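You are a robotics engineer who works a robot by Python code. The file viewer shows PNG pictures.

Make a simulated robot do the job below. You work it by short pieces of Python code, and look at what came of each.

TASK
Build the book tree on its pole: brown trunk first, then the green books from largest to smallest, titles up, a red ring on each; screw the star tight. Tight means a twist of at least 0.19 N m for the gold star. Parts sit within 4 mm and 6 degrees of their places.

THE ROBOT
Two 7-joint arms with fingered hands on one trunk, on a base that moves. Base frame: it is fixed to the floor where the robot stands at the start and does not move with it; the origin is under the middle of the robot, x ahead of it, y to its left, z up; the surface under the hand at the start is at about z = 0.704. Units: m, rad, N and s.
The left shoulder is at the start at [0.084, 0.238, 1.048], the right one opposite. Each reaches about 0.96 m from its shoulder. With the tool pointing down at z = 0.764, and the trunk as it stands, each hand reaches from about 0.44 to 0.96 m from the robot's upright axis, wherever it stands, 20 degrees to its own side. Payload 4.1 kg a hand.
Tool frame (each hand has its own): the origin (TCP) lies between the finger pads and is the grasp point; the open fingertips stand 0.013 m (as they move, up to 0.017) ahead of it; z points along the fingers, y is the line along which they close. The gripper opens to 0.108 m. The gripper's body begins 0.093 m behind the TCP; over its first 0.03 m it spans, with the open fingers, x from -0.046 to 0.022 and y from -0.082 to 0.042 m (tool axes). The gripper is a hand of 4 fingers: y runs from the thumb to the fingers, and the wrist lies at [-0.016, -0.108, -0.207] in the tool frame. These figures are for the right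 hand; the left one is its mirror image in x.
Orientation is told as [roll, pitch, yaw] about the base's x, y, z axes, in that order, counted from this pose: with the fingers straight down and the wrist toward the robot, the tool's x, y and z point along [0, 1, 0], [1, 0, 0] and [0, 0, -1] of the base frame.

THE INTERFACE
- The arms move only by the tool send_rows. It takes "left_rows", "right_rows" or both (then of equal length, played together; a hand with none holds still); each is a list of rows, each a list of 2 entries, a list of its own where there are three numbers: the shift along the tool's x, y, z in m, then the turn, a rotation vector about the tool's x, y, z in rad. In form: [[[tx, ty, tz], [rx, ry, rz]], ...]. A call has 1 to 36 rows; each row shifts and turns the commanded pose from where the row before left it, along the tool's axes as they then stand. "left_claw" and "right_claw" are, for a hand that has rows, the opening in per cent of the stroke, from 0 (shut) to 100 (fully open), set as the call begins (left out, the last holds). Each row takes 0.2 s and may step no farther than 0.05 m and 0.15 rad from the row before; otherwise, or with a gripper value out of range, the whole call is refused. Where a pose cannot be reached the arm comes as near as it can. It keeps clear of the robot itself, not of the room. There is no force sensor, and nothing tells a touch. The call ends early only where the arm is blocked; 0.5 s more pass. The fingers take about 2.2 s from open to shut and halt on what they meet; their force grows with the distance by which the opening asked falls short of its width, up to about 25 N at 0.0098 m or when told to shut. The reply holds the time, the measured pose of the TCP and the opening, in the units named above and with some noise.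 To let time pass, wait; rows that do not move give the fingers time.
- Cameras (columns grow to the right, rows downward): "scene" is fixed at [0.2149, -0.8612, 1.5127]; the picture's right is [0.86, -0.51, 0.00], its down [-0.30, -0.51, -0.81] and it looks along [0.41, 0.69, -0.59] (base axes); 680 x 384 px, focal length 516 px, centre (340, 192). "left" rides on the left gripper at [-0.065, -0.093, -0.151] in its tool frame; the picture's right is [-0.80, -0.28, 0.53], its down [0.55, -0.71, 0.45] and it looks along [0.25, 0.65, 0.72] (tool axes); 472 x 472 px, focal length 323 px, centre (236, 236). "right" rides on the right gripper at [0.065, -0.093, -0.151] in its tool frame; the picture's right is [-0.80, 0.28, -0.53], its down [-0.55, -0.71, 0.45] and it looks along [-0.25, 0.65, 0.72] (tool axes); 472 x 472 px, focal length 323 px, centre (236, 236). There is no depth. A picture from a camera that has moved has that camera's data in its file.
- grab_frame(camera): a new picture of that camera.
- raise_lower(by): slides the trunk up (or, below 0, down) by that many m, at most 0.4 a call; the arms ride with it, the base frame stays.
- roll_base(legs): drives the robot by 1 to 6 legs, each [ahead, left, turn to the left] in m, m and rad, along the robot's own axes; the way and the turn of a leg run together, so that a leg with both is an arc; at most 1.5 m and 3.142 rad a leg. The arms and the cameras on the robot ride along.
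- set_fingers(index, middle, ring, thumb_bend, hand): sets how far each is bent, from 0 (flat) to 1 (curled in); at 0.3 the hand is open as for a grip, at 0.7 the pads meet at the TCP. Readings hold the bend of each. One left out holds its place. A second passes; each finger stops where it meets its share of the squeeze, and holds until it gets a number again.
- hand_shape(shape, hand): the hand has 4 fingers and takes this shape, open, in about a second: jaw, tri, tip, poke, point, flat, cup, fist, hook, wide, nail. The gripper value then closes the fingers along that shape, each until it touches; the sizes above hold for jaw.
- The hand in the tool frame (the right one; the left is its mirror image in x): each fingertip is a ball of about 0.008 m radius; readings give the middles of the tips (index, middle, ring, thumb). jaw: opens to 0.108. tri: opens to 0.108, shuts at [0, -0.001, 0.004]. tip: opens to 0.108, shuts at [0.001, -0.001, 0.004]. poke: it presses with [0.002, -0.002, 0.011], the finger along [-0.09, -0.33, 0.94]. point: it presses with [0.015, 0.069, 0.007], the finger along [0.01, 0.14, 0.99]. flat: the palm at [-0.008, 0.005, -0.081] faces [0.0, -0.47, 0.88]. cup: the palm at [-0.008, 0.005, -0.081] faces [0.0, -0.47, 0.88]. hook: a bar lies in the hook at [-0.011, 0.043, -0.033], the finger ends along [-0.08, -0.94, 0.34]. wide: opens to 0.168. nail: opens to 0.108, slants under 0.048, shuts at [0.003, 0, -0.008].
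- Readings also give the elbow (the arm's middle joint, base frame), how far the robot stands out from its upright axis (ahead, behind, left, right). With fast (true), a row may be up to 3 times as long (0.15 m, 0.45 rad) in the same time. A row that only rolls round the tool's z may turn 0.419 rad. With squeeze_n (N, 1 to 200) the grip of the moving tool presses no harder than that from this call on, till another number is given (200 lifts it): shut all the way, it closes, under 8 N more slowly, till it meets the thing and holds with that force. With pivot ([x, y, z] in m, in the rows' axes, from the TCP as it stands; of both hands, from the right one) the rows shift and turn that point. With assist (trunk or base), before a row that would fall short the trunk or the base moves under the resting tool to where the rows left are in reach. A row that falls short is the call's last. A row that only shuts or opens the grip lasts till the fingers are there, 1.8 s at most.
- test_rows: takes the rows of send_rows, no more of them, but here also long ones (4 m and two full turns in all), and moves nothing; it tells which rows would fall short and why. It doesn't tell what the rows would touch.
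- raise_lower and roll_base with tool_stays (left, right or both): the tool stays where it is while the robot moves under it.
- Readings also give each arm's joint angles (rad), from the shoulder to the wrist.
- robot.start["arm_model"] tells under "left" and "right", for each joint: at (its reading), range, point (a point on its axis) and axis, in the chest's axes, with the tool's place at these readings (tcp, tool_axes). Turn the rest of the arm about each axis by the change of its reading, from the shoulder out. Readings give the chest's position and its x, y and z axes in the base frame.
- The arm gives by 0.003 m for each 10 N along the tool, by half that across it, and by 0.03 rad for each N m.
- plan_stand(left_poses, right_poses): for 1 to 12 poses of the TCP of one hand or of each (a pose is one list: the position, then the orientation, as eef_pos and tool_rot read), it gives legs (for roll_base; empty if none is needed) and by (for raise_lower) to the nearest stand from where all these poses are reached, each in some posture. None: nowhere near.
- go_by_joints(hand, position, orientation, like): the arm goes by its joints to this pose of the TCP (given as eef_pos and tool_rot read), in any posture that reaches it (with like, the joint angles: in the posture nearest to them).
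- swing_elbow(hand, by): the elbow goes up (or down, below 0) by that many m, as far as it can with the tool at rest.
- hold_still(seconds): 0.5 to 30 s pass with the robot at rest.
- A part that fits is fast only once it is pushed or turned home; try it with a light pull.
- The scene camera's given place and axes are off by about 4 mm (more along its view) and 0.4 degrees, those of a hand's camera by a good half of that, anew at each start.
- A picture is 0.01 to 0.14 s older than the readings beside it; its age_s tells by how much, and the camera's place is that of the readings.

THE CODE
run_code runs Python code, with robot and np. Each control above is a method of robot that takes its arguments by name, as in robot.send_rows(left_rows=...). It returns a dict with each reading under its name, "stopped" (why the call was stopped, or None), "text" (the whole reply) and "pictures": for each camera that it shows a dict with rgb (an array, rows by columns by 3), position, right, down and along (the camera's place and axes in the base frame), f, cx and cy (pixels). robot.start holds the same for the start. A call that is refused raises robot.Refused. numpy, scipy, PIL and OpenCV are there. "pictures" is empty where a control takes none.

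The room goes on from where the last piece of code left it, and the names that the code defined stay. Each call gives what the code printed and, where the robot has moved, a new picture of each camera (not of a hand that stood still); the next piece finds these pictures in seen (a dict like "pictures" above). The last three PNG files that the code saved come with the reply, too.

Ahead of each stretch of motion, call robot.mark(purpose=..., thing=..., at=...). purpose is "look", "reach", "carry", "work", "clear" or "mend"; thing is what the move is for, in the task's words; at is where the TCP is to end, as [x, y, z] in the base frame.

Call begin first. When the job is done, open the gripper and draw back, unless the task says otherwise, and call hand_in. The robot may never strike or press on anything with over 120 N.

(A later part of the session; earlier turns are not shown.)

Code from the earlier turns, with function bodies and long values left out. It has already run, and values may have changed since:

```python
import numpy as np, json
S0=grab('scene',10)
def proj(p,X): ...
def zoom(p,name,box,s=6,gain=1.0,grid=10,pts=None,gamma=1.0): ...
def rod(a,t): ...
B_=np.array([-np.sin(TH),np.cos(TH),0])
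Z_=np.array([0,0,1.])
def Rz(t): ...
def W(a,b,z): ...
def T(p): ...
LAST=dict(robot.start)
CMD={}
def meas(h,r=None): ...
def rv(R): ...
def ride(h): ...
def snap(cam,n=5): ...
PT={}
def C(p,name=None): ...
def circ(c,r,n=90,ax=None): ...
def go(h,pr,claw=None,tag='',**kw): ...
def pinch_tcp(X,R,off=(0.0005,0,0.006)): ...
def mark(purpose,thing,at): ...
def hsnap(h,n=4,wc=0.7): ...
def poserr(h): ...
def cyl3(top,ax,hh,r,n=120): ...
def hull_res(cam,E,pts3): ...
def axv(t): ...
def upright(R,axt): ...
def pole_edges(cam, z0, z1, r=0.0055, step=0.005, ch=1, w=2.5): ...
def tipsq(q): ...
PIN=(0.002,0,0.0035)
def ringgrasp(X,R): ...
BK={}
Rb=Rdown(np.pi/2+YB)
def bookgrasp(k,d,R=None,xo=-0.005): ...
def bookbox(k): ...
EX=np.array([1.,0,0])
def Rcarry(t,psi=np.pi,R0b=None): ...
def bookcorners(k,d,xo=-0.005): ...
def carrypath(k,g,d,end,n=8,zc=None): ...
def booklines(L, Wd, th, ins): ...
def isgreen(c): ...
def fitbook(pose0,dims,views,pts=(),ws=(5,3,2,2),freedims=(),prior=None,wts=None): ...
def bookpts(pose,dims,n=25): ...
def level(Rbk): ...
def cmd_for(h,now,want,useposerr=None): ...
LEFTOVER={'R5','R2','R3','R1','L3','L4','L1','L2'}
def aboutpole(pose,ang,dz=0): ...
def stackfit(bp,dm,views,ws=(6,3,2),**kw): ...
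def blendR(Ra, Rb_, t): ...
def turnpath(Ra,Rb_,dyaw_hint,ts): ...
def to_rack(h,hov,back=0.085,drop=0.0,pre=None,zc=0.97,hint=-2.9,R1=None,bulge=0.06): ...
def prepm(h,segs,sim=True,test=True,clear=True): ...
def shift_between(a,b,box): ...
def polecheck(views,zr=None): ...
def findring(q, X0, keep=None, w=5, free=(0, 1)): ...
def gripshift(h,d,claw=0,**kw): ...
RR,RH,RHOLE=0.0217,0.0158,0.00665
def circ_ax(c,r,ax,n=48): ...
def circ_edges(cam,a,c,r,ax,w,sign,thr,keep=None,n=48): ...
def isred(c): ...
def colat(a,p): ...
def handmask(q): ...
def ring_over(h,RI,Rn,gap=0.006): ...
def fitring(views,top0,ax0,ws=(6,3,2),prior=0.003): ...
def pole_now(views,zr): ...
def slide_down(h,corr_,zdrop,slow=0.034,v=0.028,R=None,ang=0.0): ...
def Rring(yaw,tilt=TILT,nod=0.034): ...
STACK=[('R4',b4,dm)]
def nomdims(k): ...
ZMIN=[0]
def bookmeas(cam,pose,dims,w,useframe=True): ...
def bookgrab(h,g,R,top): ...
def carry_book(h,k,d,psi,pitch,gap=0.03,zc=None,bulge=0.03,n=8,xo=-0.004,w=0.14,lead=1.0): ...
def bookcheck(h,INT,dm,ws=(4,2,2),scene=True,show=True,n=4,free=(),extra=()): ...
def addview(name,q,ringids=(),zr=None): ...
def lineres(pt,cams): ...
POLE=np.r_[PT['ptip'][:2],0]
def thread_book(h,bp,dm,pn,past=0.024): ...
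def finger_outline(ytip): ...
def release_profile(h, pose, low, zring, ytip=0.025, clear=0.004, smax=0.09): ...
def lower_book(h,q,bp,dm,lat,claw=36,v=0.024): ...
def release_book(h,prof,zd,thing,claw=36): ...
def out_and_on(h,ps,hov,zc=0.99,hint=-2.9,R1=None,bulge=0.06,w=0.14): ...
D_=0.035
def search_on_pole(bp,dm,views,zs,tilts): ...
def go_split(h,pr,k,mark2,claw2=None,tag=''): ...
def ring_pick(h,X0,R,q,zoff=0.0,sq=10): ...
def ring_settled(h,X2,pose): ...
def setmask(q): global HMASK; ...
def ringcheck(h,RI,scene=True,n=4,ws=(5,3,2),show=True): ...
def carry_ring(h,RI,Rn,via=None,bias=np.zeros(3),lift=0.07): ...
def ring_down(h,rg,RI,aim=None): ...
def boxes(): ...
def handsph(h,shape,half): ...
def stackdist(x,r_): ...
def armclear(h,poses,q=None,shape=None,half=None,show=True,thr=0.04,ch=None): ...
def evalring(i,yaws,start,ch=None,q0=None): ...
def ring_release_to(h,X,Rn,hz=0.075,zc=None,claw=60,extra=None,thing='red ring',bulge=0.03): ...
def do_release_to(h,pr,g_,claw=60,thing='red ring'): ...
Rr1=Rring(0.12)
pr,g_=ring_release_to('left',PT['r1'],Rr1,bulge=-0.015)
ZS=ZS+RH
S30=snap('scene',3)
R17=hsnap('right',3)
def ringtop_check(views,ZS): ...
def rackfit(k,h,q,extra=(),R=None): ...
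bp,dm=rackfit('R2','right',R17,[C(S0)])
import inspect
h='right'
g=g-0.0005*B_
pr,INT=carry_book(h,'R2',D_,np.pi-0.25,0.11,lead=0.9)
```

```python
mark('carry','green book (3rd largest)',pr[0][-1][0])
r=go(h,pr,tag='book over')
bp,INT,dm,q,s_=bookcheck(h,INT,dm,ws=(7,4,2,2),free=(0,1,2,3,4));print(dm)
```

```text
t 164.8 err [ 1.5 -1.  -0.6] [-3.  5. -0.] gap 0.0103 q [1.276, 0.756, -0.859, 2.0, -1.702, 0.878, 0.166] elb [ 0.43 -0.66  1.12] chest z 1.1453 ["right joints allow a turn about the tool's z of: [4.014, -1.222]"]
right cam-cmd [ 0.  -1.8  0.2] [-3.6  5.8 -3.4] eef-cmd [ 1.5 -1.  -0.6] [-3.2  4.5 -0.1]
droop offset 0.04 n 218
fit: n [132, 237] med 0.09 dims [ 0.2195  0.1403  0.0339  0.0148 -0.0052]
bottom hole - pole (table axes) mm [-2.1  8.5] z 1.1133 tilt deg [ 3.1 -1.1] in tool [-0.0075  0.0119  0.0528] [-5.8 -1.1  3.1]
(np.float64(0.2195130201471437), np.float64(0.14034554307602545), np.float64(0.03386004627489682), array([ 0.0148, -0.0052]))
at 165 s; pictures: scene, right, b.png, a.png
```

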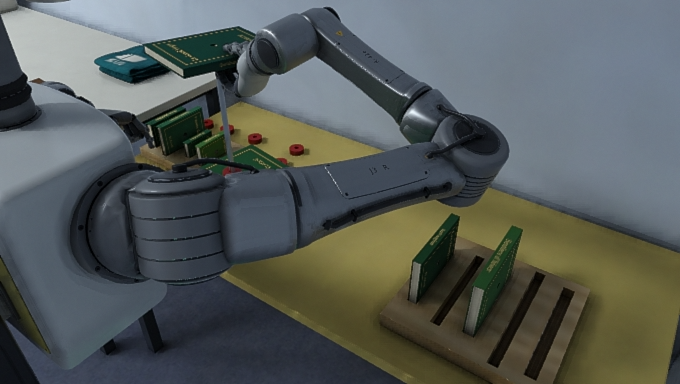

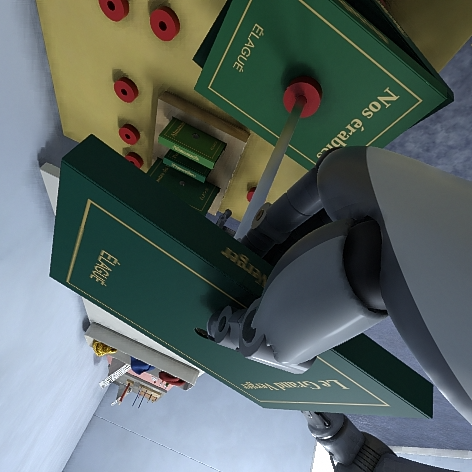

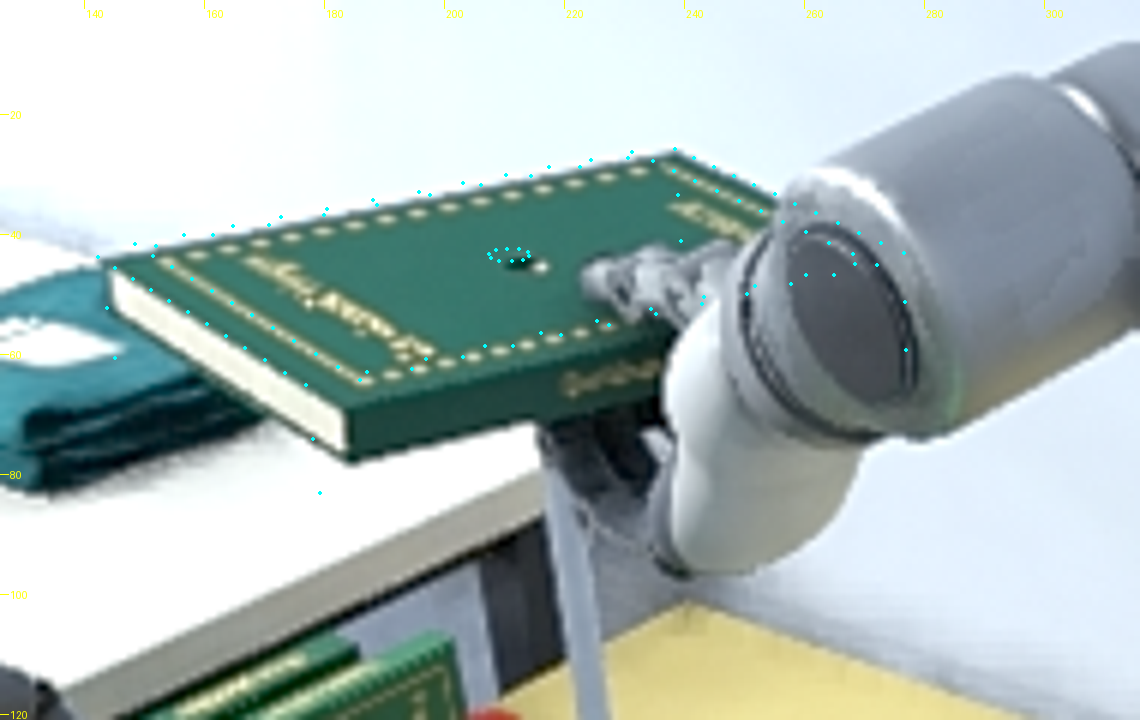

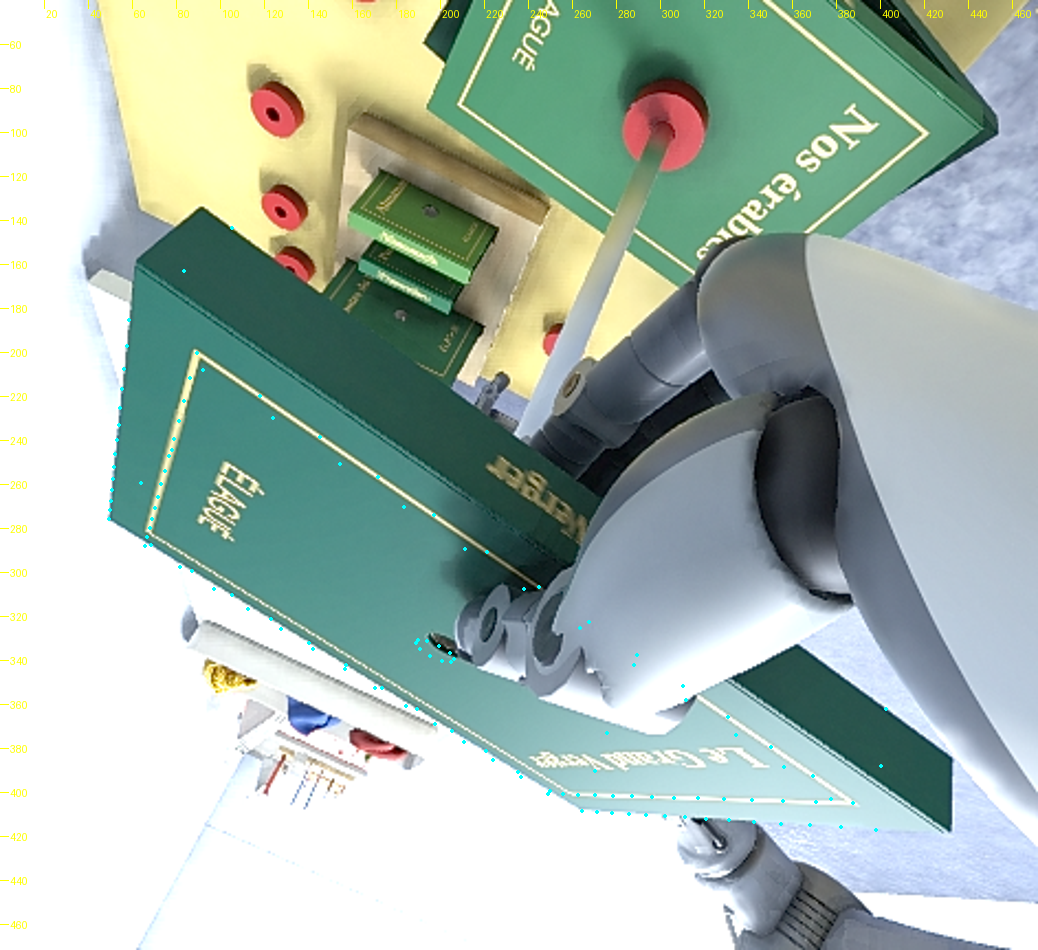

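```python
def bookshow(h,q,s_,bp,dm2):
    hp=q['pose'];INT=(hp[1].T@(bp[0]-hp[0]),hp[1].T@bp[1]);ax=-bp[1][:,1];bot=bp[0]-ax*dm2[2]/2
    print('bottom hole - pole (table axes) mm',((T(bot)-T(POLE))[:2]*1000).round(1),'z %.4f'%bot[2],'tilt deg',np.degrees(T(ax)[:2]).round(1),'in tool',INT[0],np.degrees(rv(INT[1])).round(1))
    if s_ is not None:
        u=proj(C(s_),bp[0]);x0=int(max(0,u[0]-85));y0=int(max(0,u[1]-50))
        zoom(s_,'b.png',(x0,y0,x0+190,y0+120),6,1.6,gamma=0.7,grid=20,pts=proj(C(s_),bookpts(bp,dm2,12)))
    zoom(q,'a.png',(0,40,472,472),2.2,2.0,gamma=0.7,grid=20,pts=proj(C(q),bookpts(bp,dm2,14)))
    return INT
dm=nomdims('R2');dm=(dm[0],dm[1],0.0175,dm[3]);cq=C(q);hp=q['pose']
INT0=(np.array([-0.004,0,0])+rod(EX,-0.11)@np.array([0,0,0.081-0.036]),rod(EX,-0.11))
pts=[(cq,(1,-1,-1),(61.5,160),1),(cq,(1,-1,1),(49,276),1),(cq,(-1,-1,1),(262,408),1),(cq,(-1,-1,-1),(432,418),1),(cq,(1,1,-1),(91,134),1),(cq,(-1,1,-1),(432,384),1)]
bp,d2,_=fitbook((hp[0]+hp[1]@INT0[0],hp[1]@INT0[1]),dm,[cq],pts=pts,ws=(0,))
bookshow(h,q,None,bp,d2)
bp,dm,_=fitbook(bp,dm,[C(s_),cq],ws=(3,2,2),freedims=(0,1,2,3,4))
INT=bookshow(h,q,s_,bp,dm)
```

```text
fit: n [0] med 0.49 dims [0.2187 0.164  0.0175 0.0149 0.0156]
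bottom hole - pole (table axes) mm [-2.8 -0.9] z 1.1293 tilt deg [ 2.9 -1.1] in tool [-0.0065  0.0031  0.0444] [-5.8 -0.9  2.8]
fit: n [147, 247] med 0.16 dims [0.219  0.1619 0.0192 0.0147 0.0144]
bottom hole - pole (table axes) mm [-3.6 -1.9] z 1.1283 tilt deg [ 3.1 -0.9] in tool [-0.0069  0.0032  0.0433] [-6. -1.  3.]
at 165 s; pictures: b.png, a.png
```

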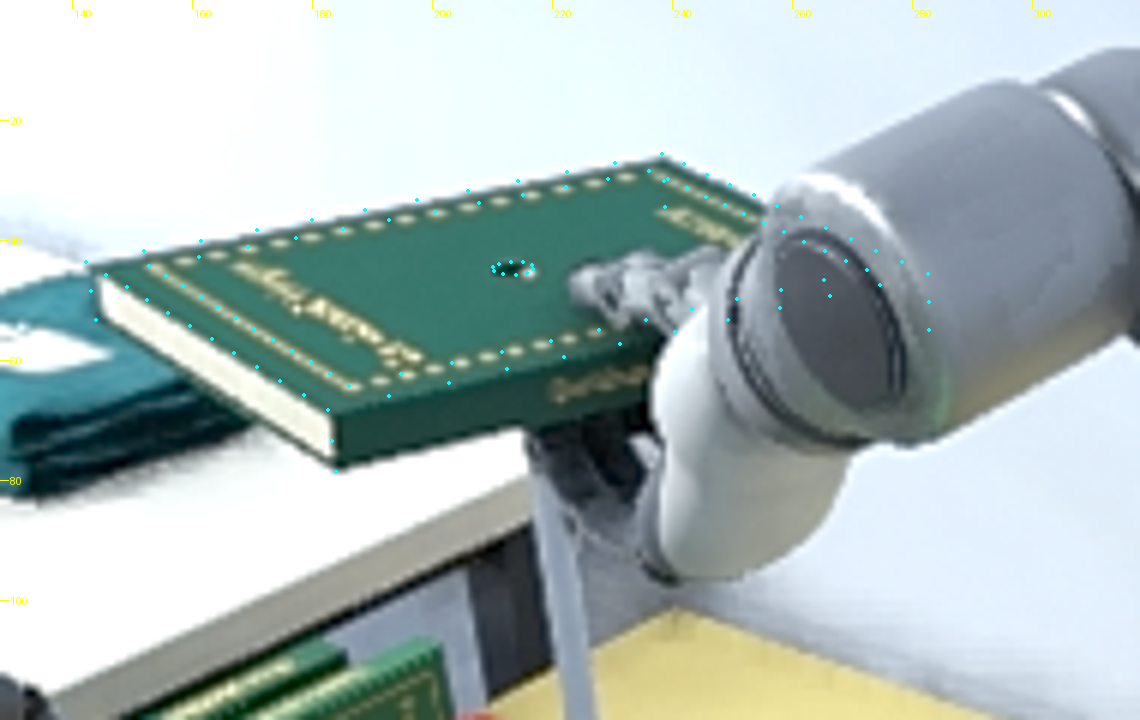

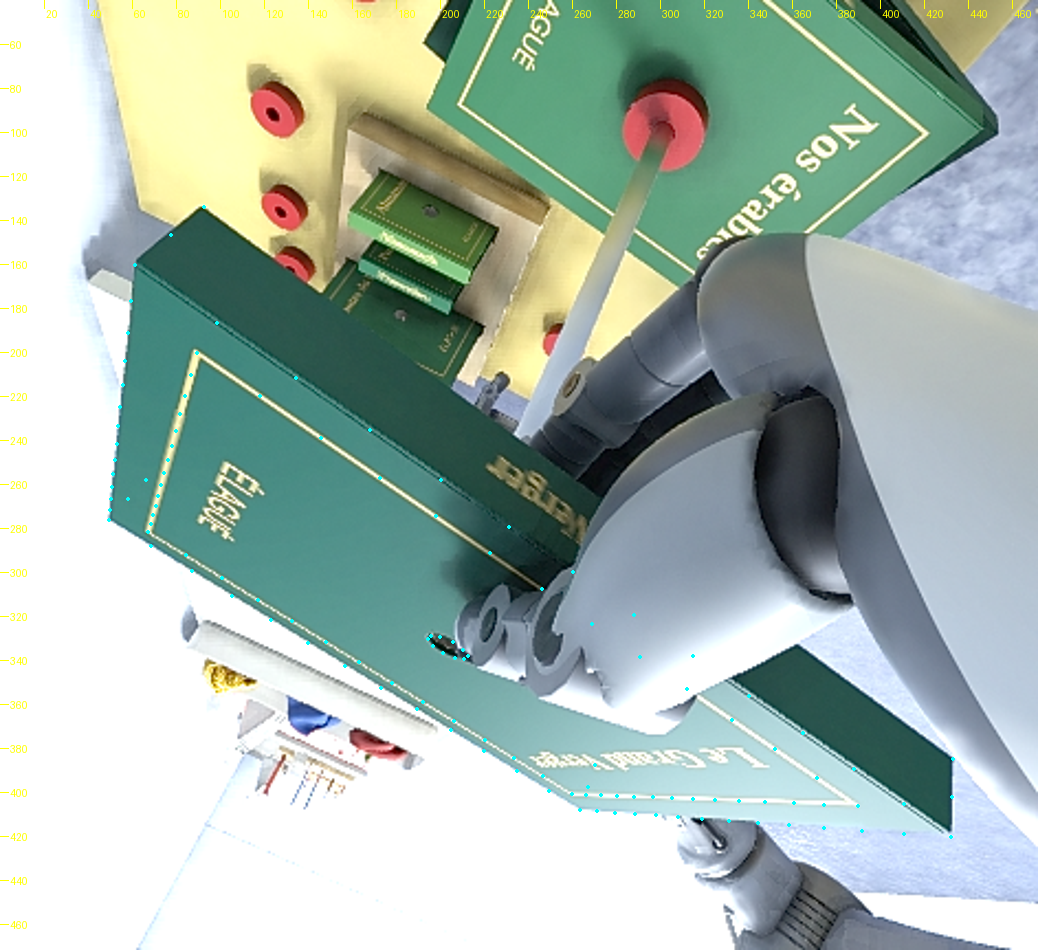

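```python
def bookcheck(h,INT,dm,ws=(4,2,2),scene=True,show=True,n=4,free=(),extra=(),coarse=False):
    q=hsnap(h,n);s_=snap('scene',n);hp=q['pose'];p0=(hp[0]+hp[1]@INT[0],hp[1]@INT[1]);vs=([C(s_)] if scene else [])+[C(q)]+list(extra)
    if coarse:
        cands=[]
        for a in np.arange(-0.12,0.121,0.03):
            for z in np.arange(-0.075,0.076,0.025):
                Rk=hp[1]@rod(EX,a)@rod(np.array([0,0,1.]),z);pp=(hp[0]+Rk@INT[0],Rk@INT[1]);cands.append((sum(len(bookmeas(v,pp,dm,3)) for v in vs),a,z,pp))
        cands.sort(key=lambda c:-c[0]);best=None
        for c_ in cands[:5]:
            b_,_,Ms=fitbook(c_[3],dm,vs,ws=(6,4,2));n_=sum(len(M) for M in Ms)
            if best is None or n_>best[0]:best=(n_,b_)
        p0=best[1]
    bp,dm2,Ms=fitbook(p0,dm,vs,ws=ws,freedims=free)
    return bp,bookshow(h,q,s_,bp,dm2),dm2,q,s_
r=thread_book(h,bp,dm,POLE)
bp,INT,dm,q,s_=bookcheck(h,INT,dm,n=3)
```

```text
t 166.9 err [-0.7 -0.9 -1.2] [-3.  3. -2.] gap 0.01 q [1.213, 0.74, -0.908, 2.023, -1.826, 0.84, 0.152] elb [ 0.43 -0.66  1.1 ] chest z 1.1453 ["right joints allow a turn about the tool's z of: [4.014, -1.047]"]
right cam-cmd [-0.3 -1.6  0.7] [-5.2  4.9 -5.5] eef-cmd [-0.7 -0.9 -1.2] [-3.5  3.1 -2.2]
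fit: n [161, 256] med 0.26 dims [0.219  0.1619 0.0192 0.0147 0.0144]
bottom hole - pole (table axes) mm [-0.2  0.2] z 1.0831 tilt deg [-0.2  0.3] in tool [-0.0064  0.0033  0.0432] [-6.2 -0.5  2.7]
at 167 s; pictures: scene, right, b.png, a.png
```

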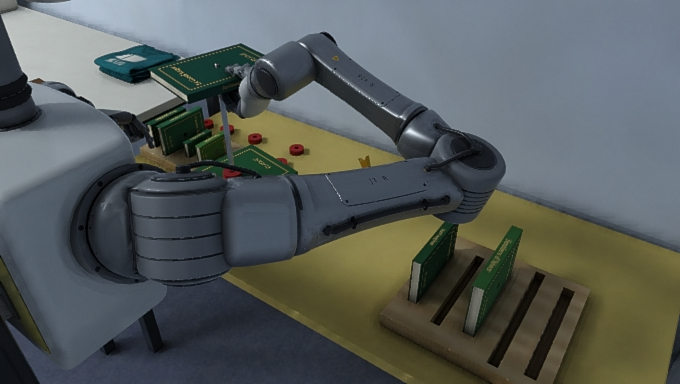

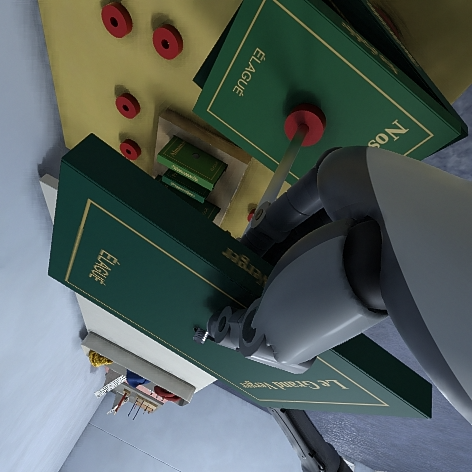

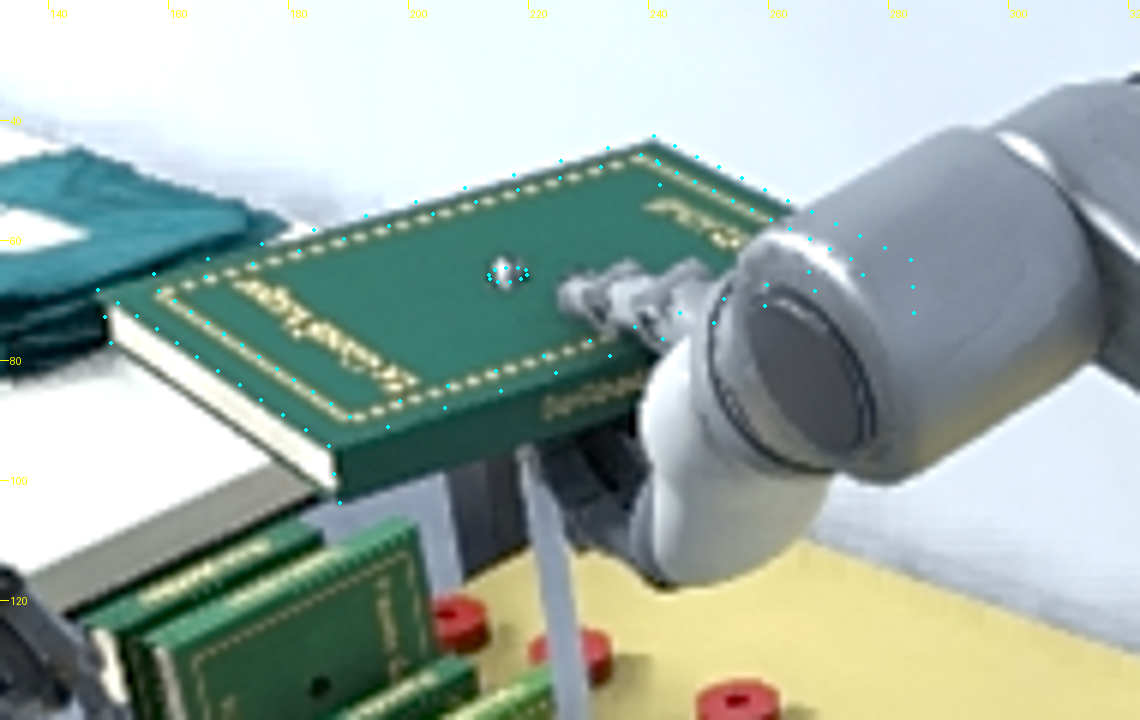

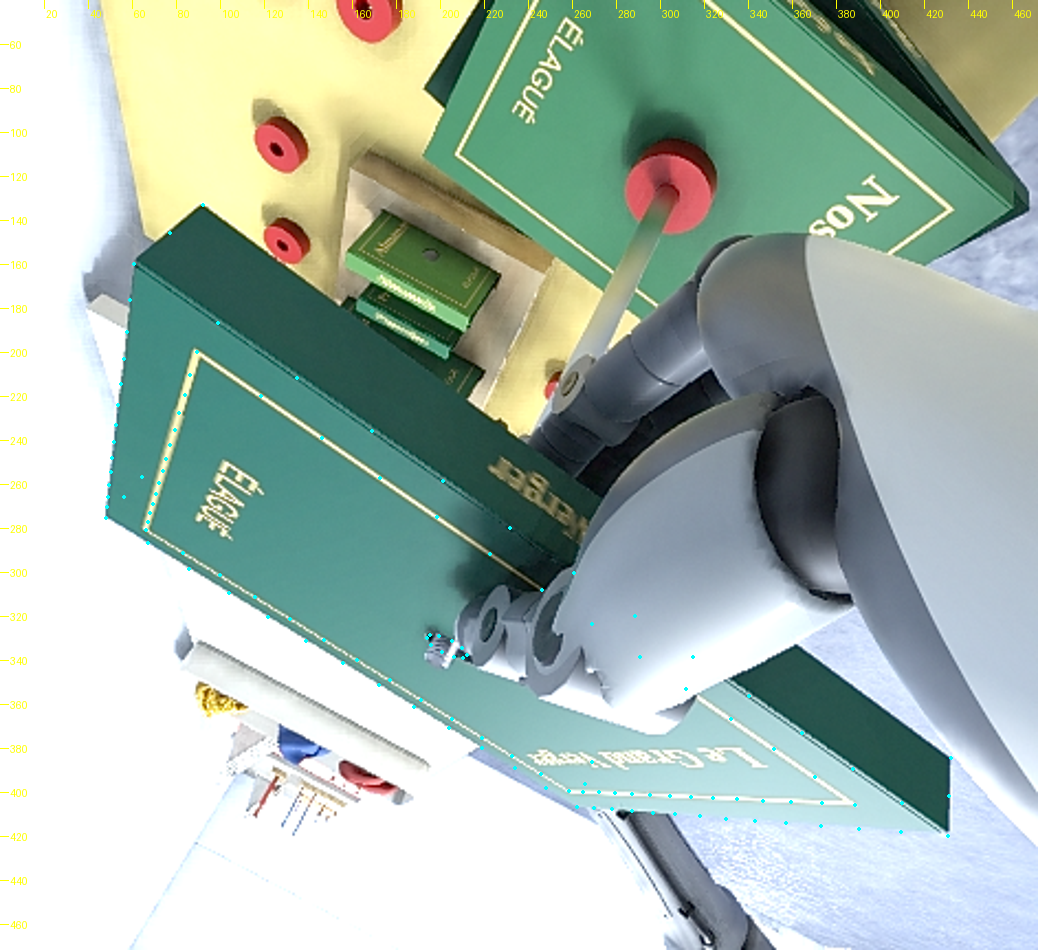

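```python
def lower_plan(h,q,lat=np.zeros(3),claw=36,v=0.024):
    hp=q['pose'];ytip=0.0078+claw/100*0.0535
    prof,zd=release_profile(h,hp,STACK[-1][1:],ZS,ytip=ytip)
    dz=prof[0,1]-hp[0][2];p,R=CMD[h]
    pr=prepm(h,[([(p+lat-0.02*Z_,R),(p+lat+dz*Z_,R)],dict(v=v,ramp=3,blend=0.004))])
    print('dz %.4f; fingertip tops over ring'%dz,prof[::5,2].round(3));return pr,prof,zd
pr,prof,zd=lower_plan(h,q)
```

```text
n 11 q [ 0.93  0.67 -1.1   1.89 -2.03  0.59 -0.05] arm-pole 0.26 margin 0.51 hand-pole (np.float64(0.024), 10, 7)
near: {'pole': (0.021, 'ftip', 10), 'stack': (0.006, 'finger', 10)}
every row is in reach
dz -0.1889; fingertip tops over ring [ 0.04   0.04   0.04   0.036  0.031  0.025  0.014 -0.002 -0.002 -0.002]
at 167 s; pictures: scene
```

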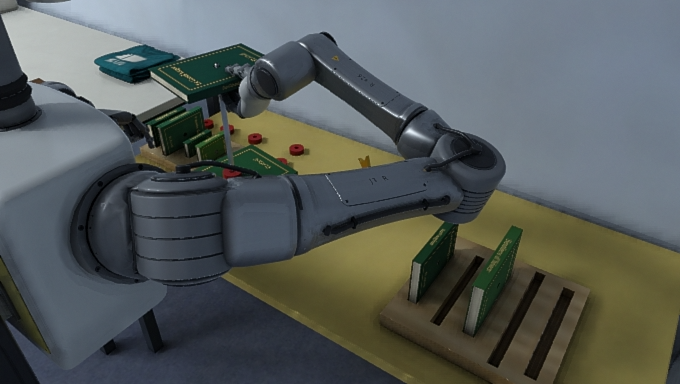

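```python
for cl in(25,36,50,65,80,100):
    prof_,zd_=release_profile(h,q['pose'],STACK[-1][1:],ZS,ytip=0.0078+cl/100*0.0535)
    print(cl,'tcp z %.3f'%prof_[0,1],prof_[::5,2].round(3))
print([(s[0],np.degrees(np.arctan2(T(s[1][1][:,2])[1],T(s[1][1][:,2])[0])).round(1)) for s in STACK],np.degrees(np.arctan2(T(zd)[1],T(zd)[0])))
```

```text
25 tcp z 0.899 [ 0.042  0.042  0.042  0.038  0.032  0.026  0.015 -0.002 -0.002 -0.002]
36 tcp z 0.903 [ 0.04   0.04   0.04   0.036  0.031  0.025  0.014 -0.002 -0.002 -0.002]
50 tcp z 0.907 [ 0.037  0.037  0.037  0.033  0.028  0.024  0.014 -0.002 -0.002 -0.002]
65 tcp z 0.911 [ 0.033  0.033  0.033  0.029  0.026  0.022  0.012 -0.002 -0.002 -0.002]
80 tcp z 0.915 [ 0.028  0.028  0.027  0.025  0.023  0.021  0.011 -0.002 -0.002 -0.002]
100 tcp z 0.918 [ 0.021  0.021  0.02   0.019  0.018  0.017  0.01   0.002 -0.002 -0.002]
[('R4', np.float64(72.6)), ('R5', np.float64(80.2))] 76.23137795178403
at 167 s; pictures: none, as the robot has not moved
```

```python
print(finger_outline(0.0613)[0][:,0].max())
CL=85
pr,prof,zd=lower_plan(h,q,claw=CL)
r=go(h,pr,tag='book down')
bp,INT,dm,q,s_=bookcheck(h,INT,dm,n=2)
```

```text
0.07888017909660251
n 10 q [ 0.94  0.68 -1.09  1.91 -2.02  0.61 -0.03] arm-pole 0.26 margin 0.51 hand-pole (np.float64(0.024), 9, 7)
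near: {'pole': (0.021, 'ftip', 9), 'stack': (0.018, 'finger', 9)}
every row is in reach
dz -0.1764; fingertip tops over ring [ 0.026  0.026  0.026  0.024  0.022  0.019  0.011 -0.002 -0.002 -0.002]
t 169.4 err [-2.  -1.7 -1.2] [-3.  4. -2.] gap 0.0097 q [0.944, 0.682, -1.093, 1.937, -2.054, 0.616, 0.009] elb [ 0.39 -0.67  0.99] chest z 1.1422 ["right joints allow a turn about the tool's z of: [4.363, -0.698]"]
right cam-cmd [-1.1 -2.   0.1] [-2.6  4.7 -3.6] eef-cmd [-2.  -1.7 -1.2] [-3.2  4.2 -2.1]
fit: n [224, 244] med 0.25 dims [0.219  0.1619 0.0192 0.0147 0.0144]
bottom hole - pole (table axes) mm [ 0.4 -0.2] z 0.9065 tilt deg [-2.2  0.8] in tool [-0.0052  0.0034  0.0432] [-6.3  0.5  0.6]
at 169 s; pictures: scene, right, b.png, a.png
```

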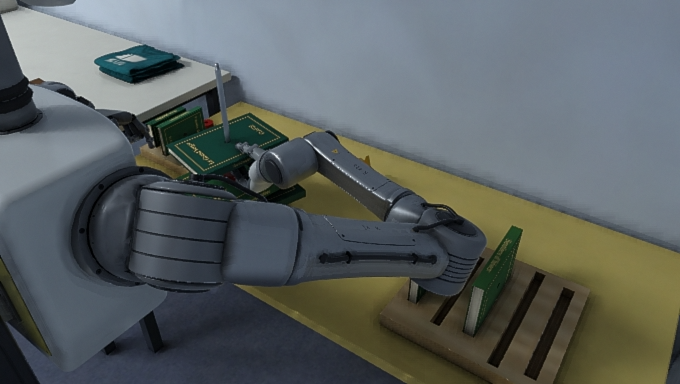

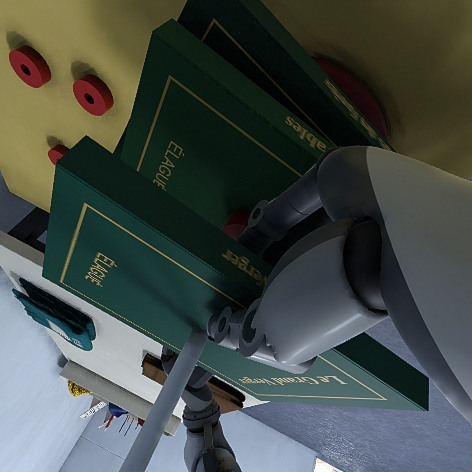

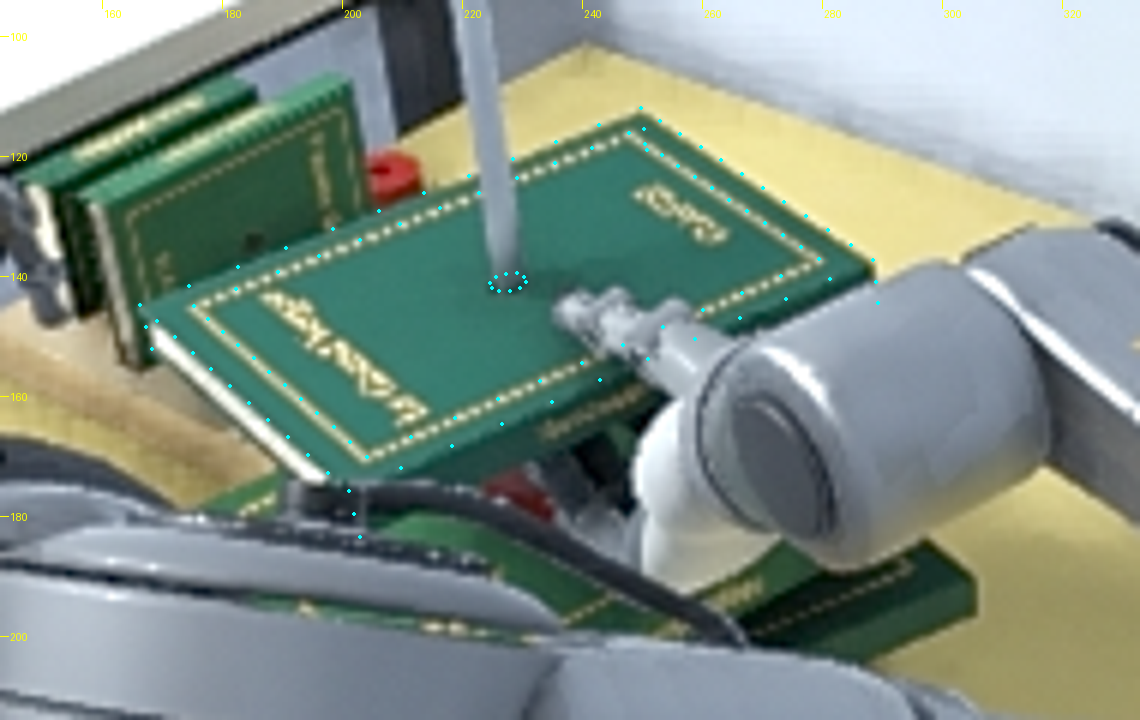

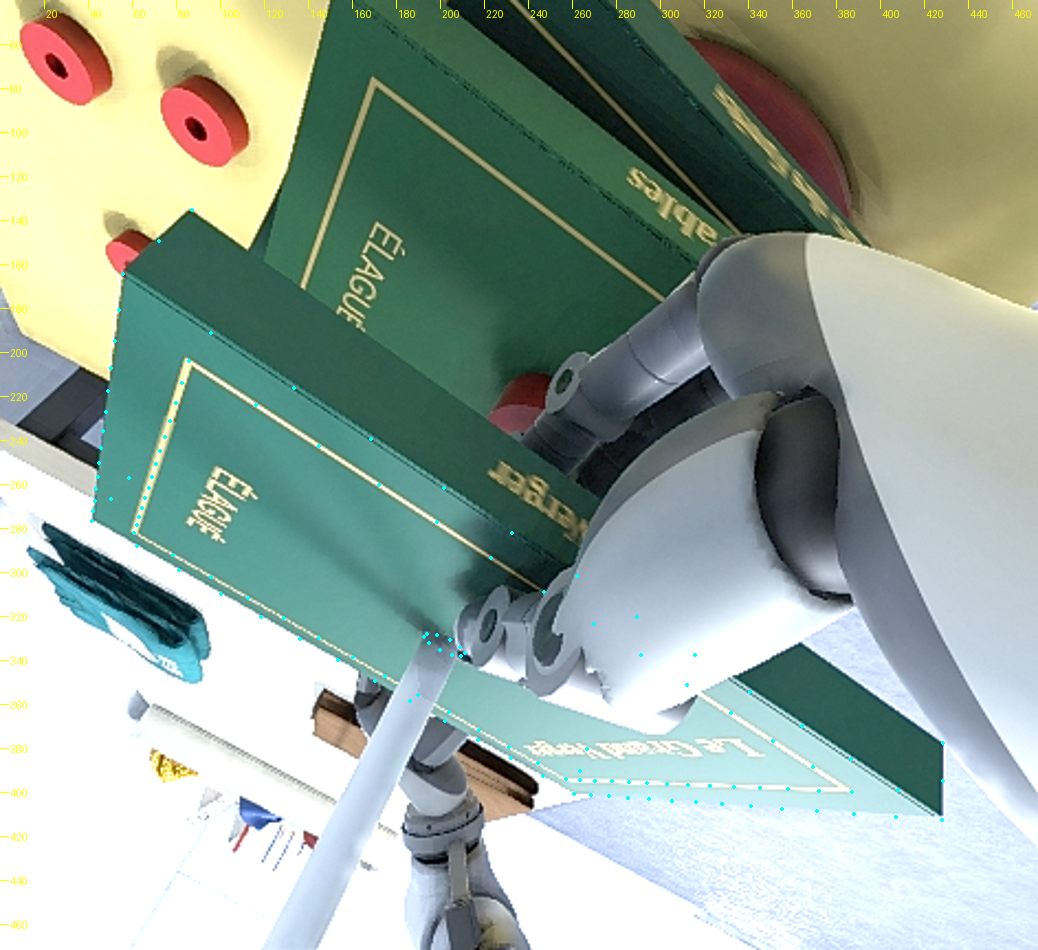

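```python
ps=release_book(h,prof,zd,'green book (3rd largest)',claw=CL)
BK['R3']['c'][1]=-0.7097;BK['R3']['top']=0.857
D_=0.035;g=bookgrasp('R3',D_)
dmR2=dm;bR2=bp
pr=out_and_on(h,ps,g+(D_+0.025)*Z_,zc=0.97)
q=hsnap(h,2);s_=snap('scene',2)
b_=stackfit((bp[0]-0.033*Z_,level(bp[1])),dm,[C(q),C(s_)])
zoom(q,'a.png',(0,0,472,472),2,2.0,gamma=0.7,grid=20,pts=proj(C(q),bookpts(b_,dm,14)))
```

```text
t 171.9 err [-1.1  0.2 -3.4] [-1.  4. -2.] gap 0.0959 q [0.942, 0.682, -1.094, 1.932, -2.054, 0.613, 0.002] elb [ 0.39 -0.67  0.98] chest z 1.142 ["right joints allow a turn about the tool's z of: [4.363, -0.698]"]
out path [(6, 0), (18, 0), (30, -3), (39, -4), (47, -6), (55, -9), (63, -16), (68, -21)]
n 36 q [ 0.84  1.3  -0.94  1.14 -0.94  1.45  1.45] margin 0.24 hand-pole (np.float64(0.03), 0, 7)
near: {'pole': (0.023, 'ftip', 0), 'stack': (0.003, 'finger', 4), 'R3': (0.037, 'ttip', 34)}
every row is in reach
right cam-cmd [-1.4 -1.5 -3.4] [-3.3  4.2 -3.9] eef-cmd [-1.1  0.2 -3.4] [-1.2  3.7 -2.1]
fit: n [59, 107] med 0.41 dims [0.219  0.1619 0.0192 0.0147 0.0144]
centre - pole mm [-1.7  1.4] bottom 0.8759 top 0.8950 tilt [ 5.2 -3.6]
at 172 s; pictures: scene, right, a.png
```

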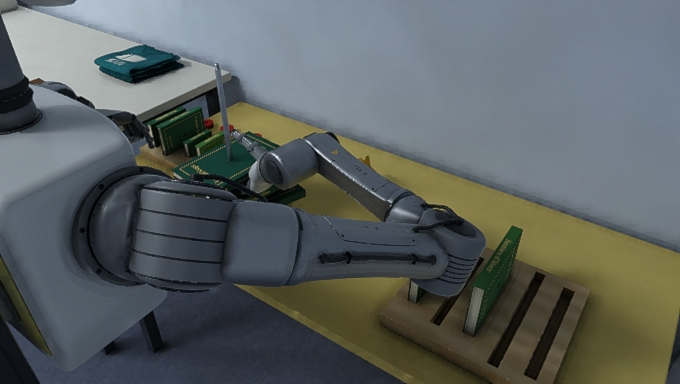

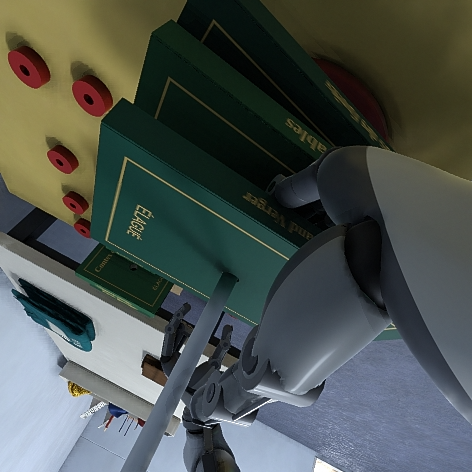

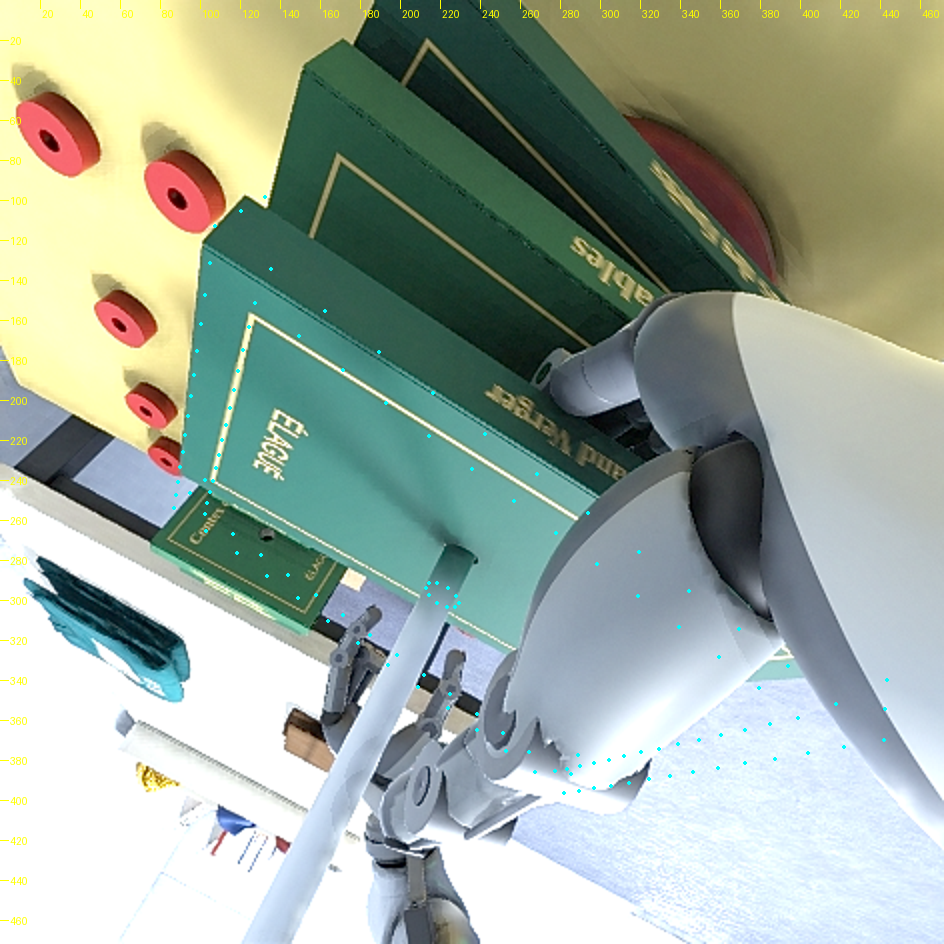

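```python
def stackscan(R0,dm,views,z0,z1,tilts=(-0.1,-0.05,0,0.05,0.1),yaws=(0,)):
    c=[]
    for z in np.arange(z0,z1,0.003):
        for a in tilts:
            for y in yaws:
                pp=(np.r_[POLE[:2],z+dm[2]/2],Rz(y)@R0@rod(EX,a));c.append((sum(len(bookmeas(v,pp,dm,2.5)) for v in views),z,a,pp))
    c.sort(key=lambda t:-t[0]);print([(n,round(z,3),a) for n,z,a,_ in c[:3]]);return stackfit(c[0][3],dm,views,ws=(4,3,2))
b_=stackscan(level(bp[1]),dm,[C(q),C(s_)],ZS,0.885)
zoom(q,'a.png',(0,0,472,472),2,2.0,gamma=0.7,grid=20,pts=proj(C(q),bookpts(b_,dm,14)))
print(tipsq(q))
```

```text
[(196, np.float64(0.86), -0.1), (196, np.float64(0.862), -0.1), (186, np.float64(0.86), -0.05)]
fit: n [160, 153] med 0.33 dims [0.219  0.1619 0.0192 0.0147 0.0144]
centre - pole mm [ 0.3 -0.3] bottom 0.8582 top 0.8773 tilt [-3.   6.4]
[[0.5317 0.0998 0.8553]
 [0.5128 0.0972 0.8554]
 [0.4951 0.0901 0.8536]
 [0.5129 0.0842 0.9666]]
at 172 s; pictures: a.png
```

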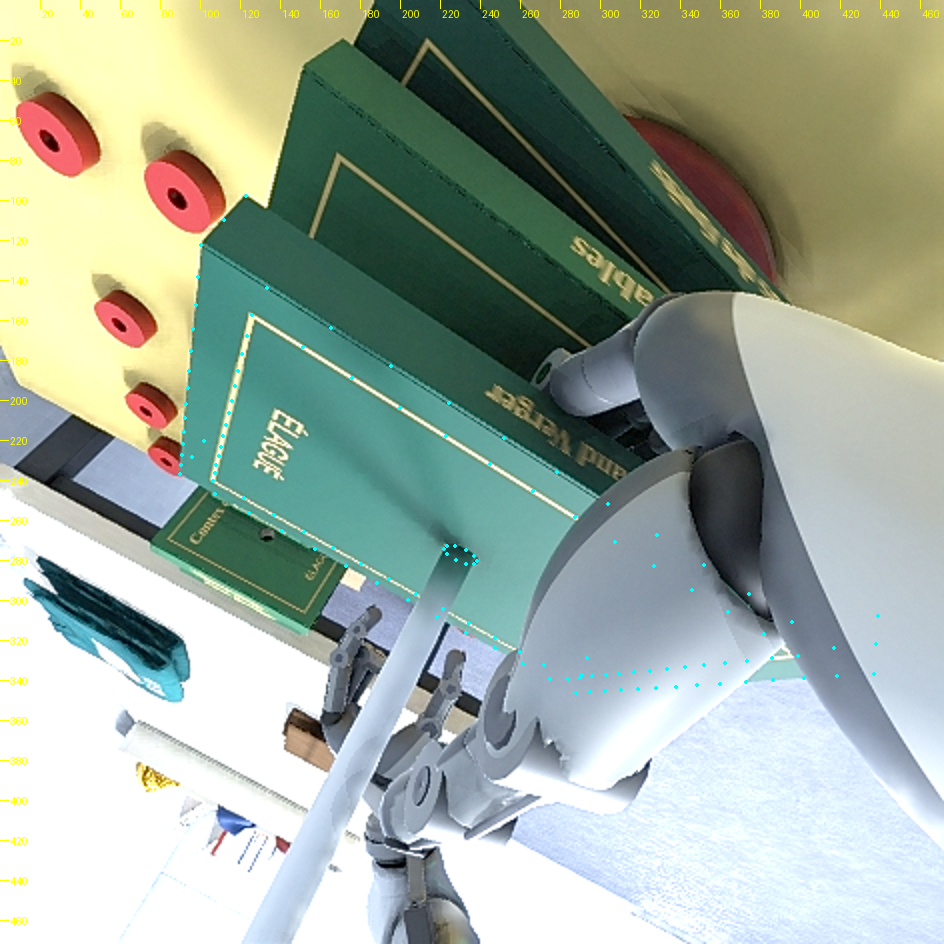

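```python
r=go_split(h,pr,len(ps),('reach','green book (4th largest)',g),claw2=38)
q=hsnap(h,3);s_=snap('scene',3)
b2=stackscan(level(b_[1]),dmR2,[C(s_),C(q)],ZS-0.003,ZS+0.012,tilts=(-0.05,0,0.05),yaws=(-0.06,0,0.06))
u=proj(C(s_),b2[0]);x0=int(max(0,u[0]-85));y0=int(max(0,u[1]-50))
zoom(s_,'b.png',(x0,y0,x0+190,y0+120),6,1.6,gamma=0.7,grid=20,pts=proj(C(s_),bookpts(b2,dmR2,12)))
bp,dm=rackfit('R3',h,q,[C(s_)])
```

```text
t 174.5 err [-1.7 -1.6 -1.2] [ 0.  5. -5.] gap 0.0924 q [0.853, 0.915, -1.147, 2.035, -1.911, 0.463, -0.175] elb [ 0.34 -0.75  1.01] chest z 1.1433 ["right joints allow a turn about the tool's z of: [4.538, -3.665]"]
t 180.2 err [-1.3 -2.7 -0. ] [-5.  3. -2.] gap 0.041 q [0.726, 1.237, -0.686, 1.129, -1.105, 1.539, 1.508] elb [ 0.26 -0.83  1.08] chest z 1.1437 ["right joints allow a turn about the tool's z of: [1.222, -4.712]"]
right cam-cmd [-1.1 -3.8  1.8] [-4.6  3.5 -1.1] eef-cmd [-1.3 -2.7 -0. ] [-4.8  3.3 -1.8]
[(293, np.float64(0.844), 0), (293, np.float64(0.848), 0), (282, np.float64(0.848), 0)]
fit: n [204, 78] med 0.13 dims [0.219  0.1619 0.0192 0.0147 0.0144]
centre - pole mm [-0.7 -1.7] bottom 0.8455 top 0.8647 tilt [0.1 0.4]
fit: n [175, 87] med 0.22 dims [0.1952 0.1464 0.0221 0.0133 0.0139]
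centre [ 0.587  -0.7084  0.7859] was [ 0.588  -0.7097  0.7838] top z 0.8591 rot [-0.2  0.1 -0.2]
at 180 s; pictures: scene, right, b.png, a.png
```

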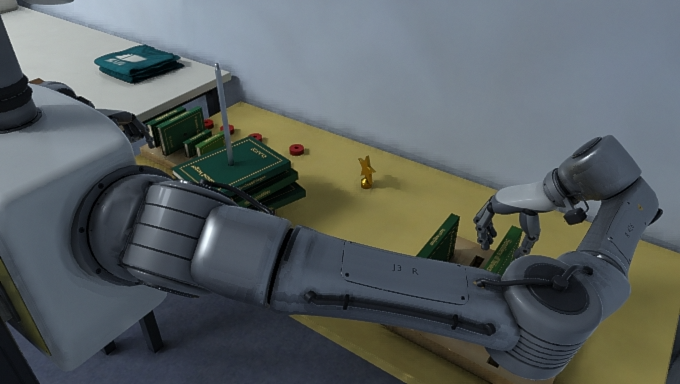

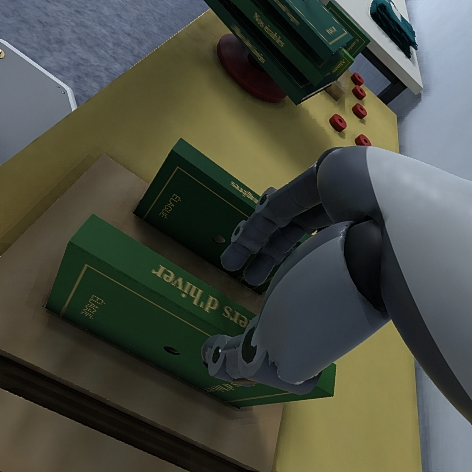

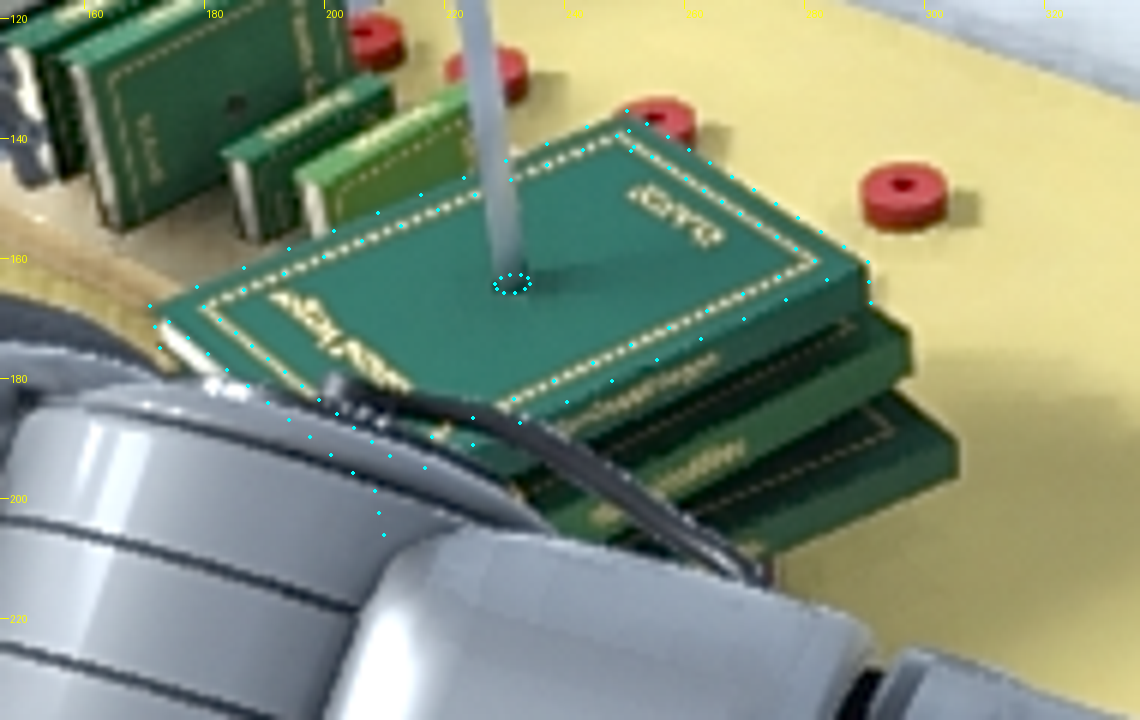

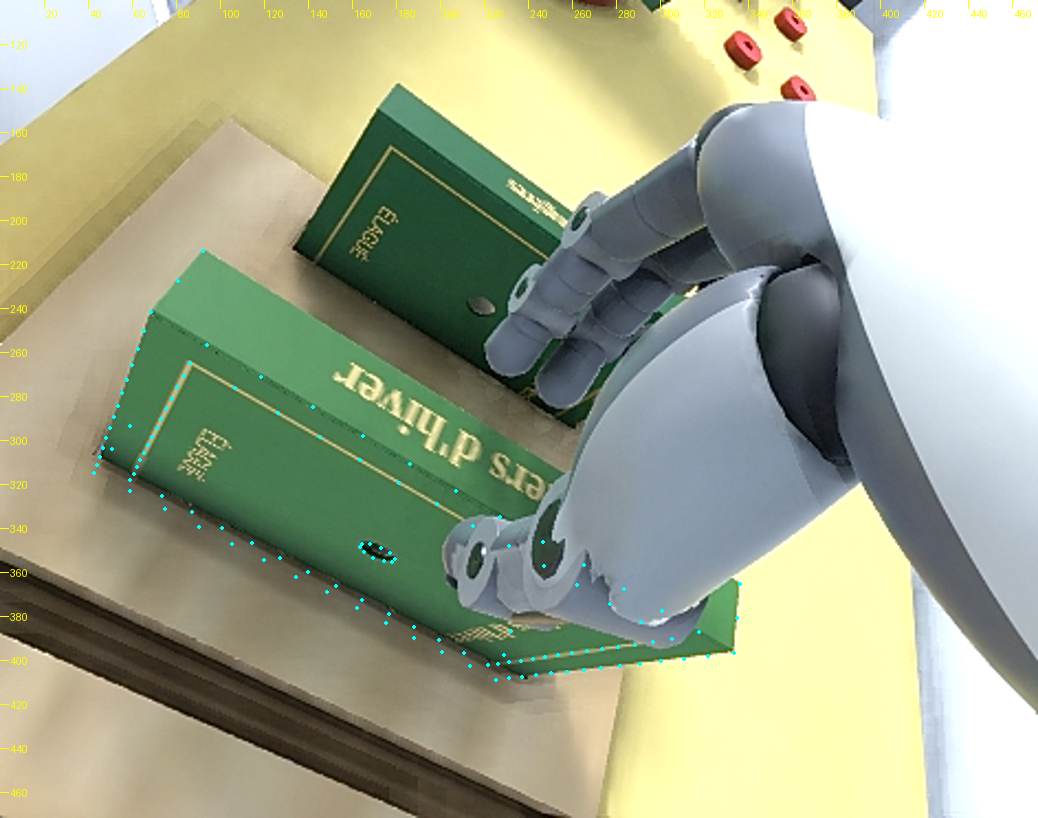

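```python
STACK.append(('R2',b2,dmR2));ZS=0.8640
R3fit=(bp,dm)
h='left';ql=hsnap(h,3);X=findring(ql,PT['r1'])
print(PT['r1'],T(CMD[h][0]),LAST['left_joint angles'],LAST['left_shape'],poserr(h), PIN)
zoom(ql,'a.png',(0,100,472,472),2.2,1.8,gamma=0.7,grid=20,pts=proj(C(ql),np.vstack([circ(X,RR,24),tipsq(ql)])))
g_=ringgrasp(X,Rr1)
pr=prepm(h,[([(g_,Rr1)],dict(v=0.022,ramp=2))])
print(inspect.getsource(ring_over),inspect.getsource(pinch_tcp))
```

```text
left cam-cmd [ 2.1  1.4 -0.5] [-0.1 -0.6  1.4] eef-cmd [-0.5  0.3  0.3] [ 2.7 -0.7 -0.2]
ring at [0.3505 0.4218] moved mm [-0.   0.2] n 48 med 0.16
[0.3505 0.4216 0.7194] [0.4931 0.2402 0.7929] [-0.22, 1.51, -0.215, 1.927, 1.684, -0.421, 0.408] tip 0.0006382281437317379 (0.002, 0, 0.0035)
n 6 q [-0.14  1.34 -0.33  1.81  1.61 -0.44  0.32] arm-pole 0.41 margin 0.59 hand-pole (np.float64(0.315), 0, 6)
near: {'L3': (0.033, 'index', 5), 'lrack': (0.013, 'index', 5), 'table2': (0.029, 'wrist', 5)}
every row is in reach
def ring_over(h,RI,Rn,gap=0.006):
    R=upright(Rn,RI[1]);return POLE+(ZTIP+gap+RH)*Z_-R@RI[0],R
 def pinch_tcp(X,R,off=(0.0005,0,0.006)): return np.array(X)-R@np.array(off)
at 180 s; pictures: scene, a.png
```

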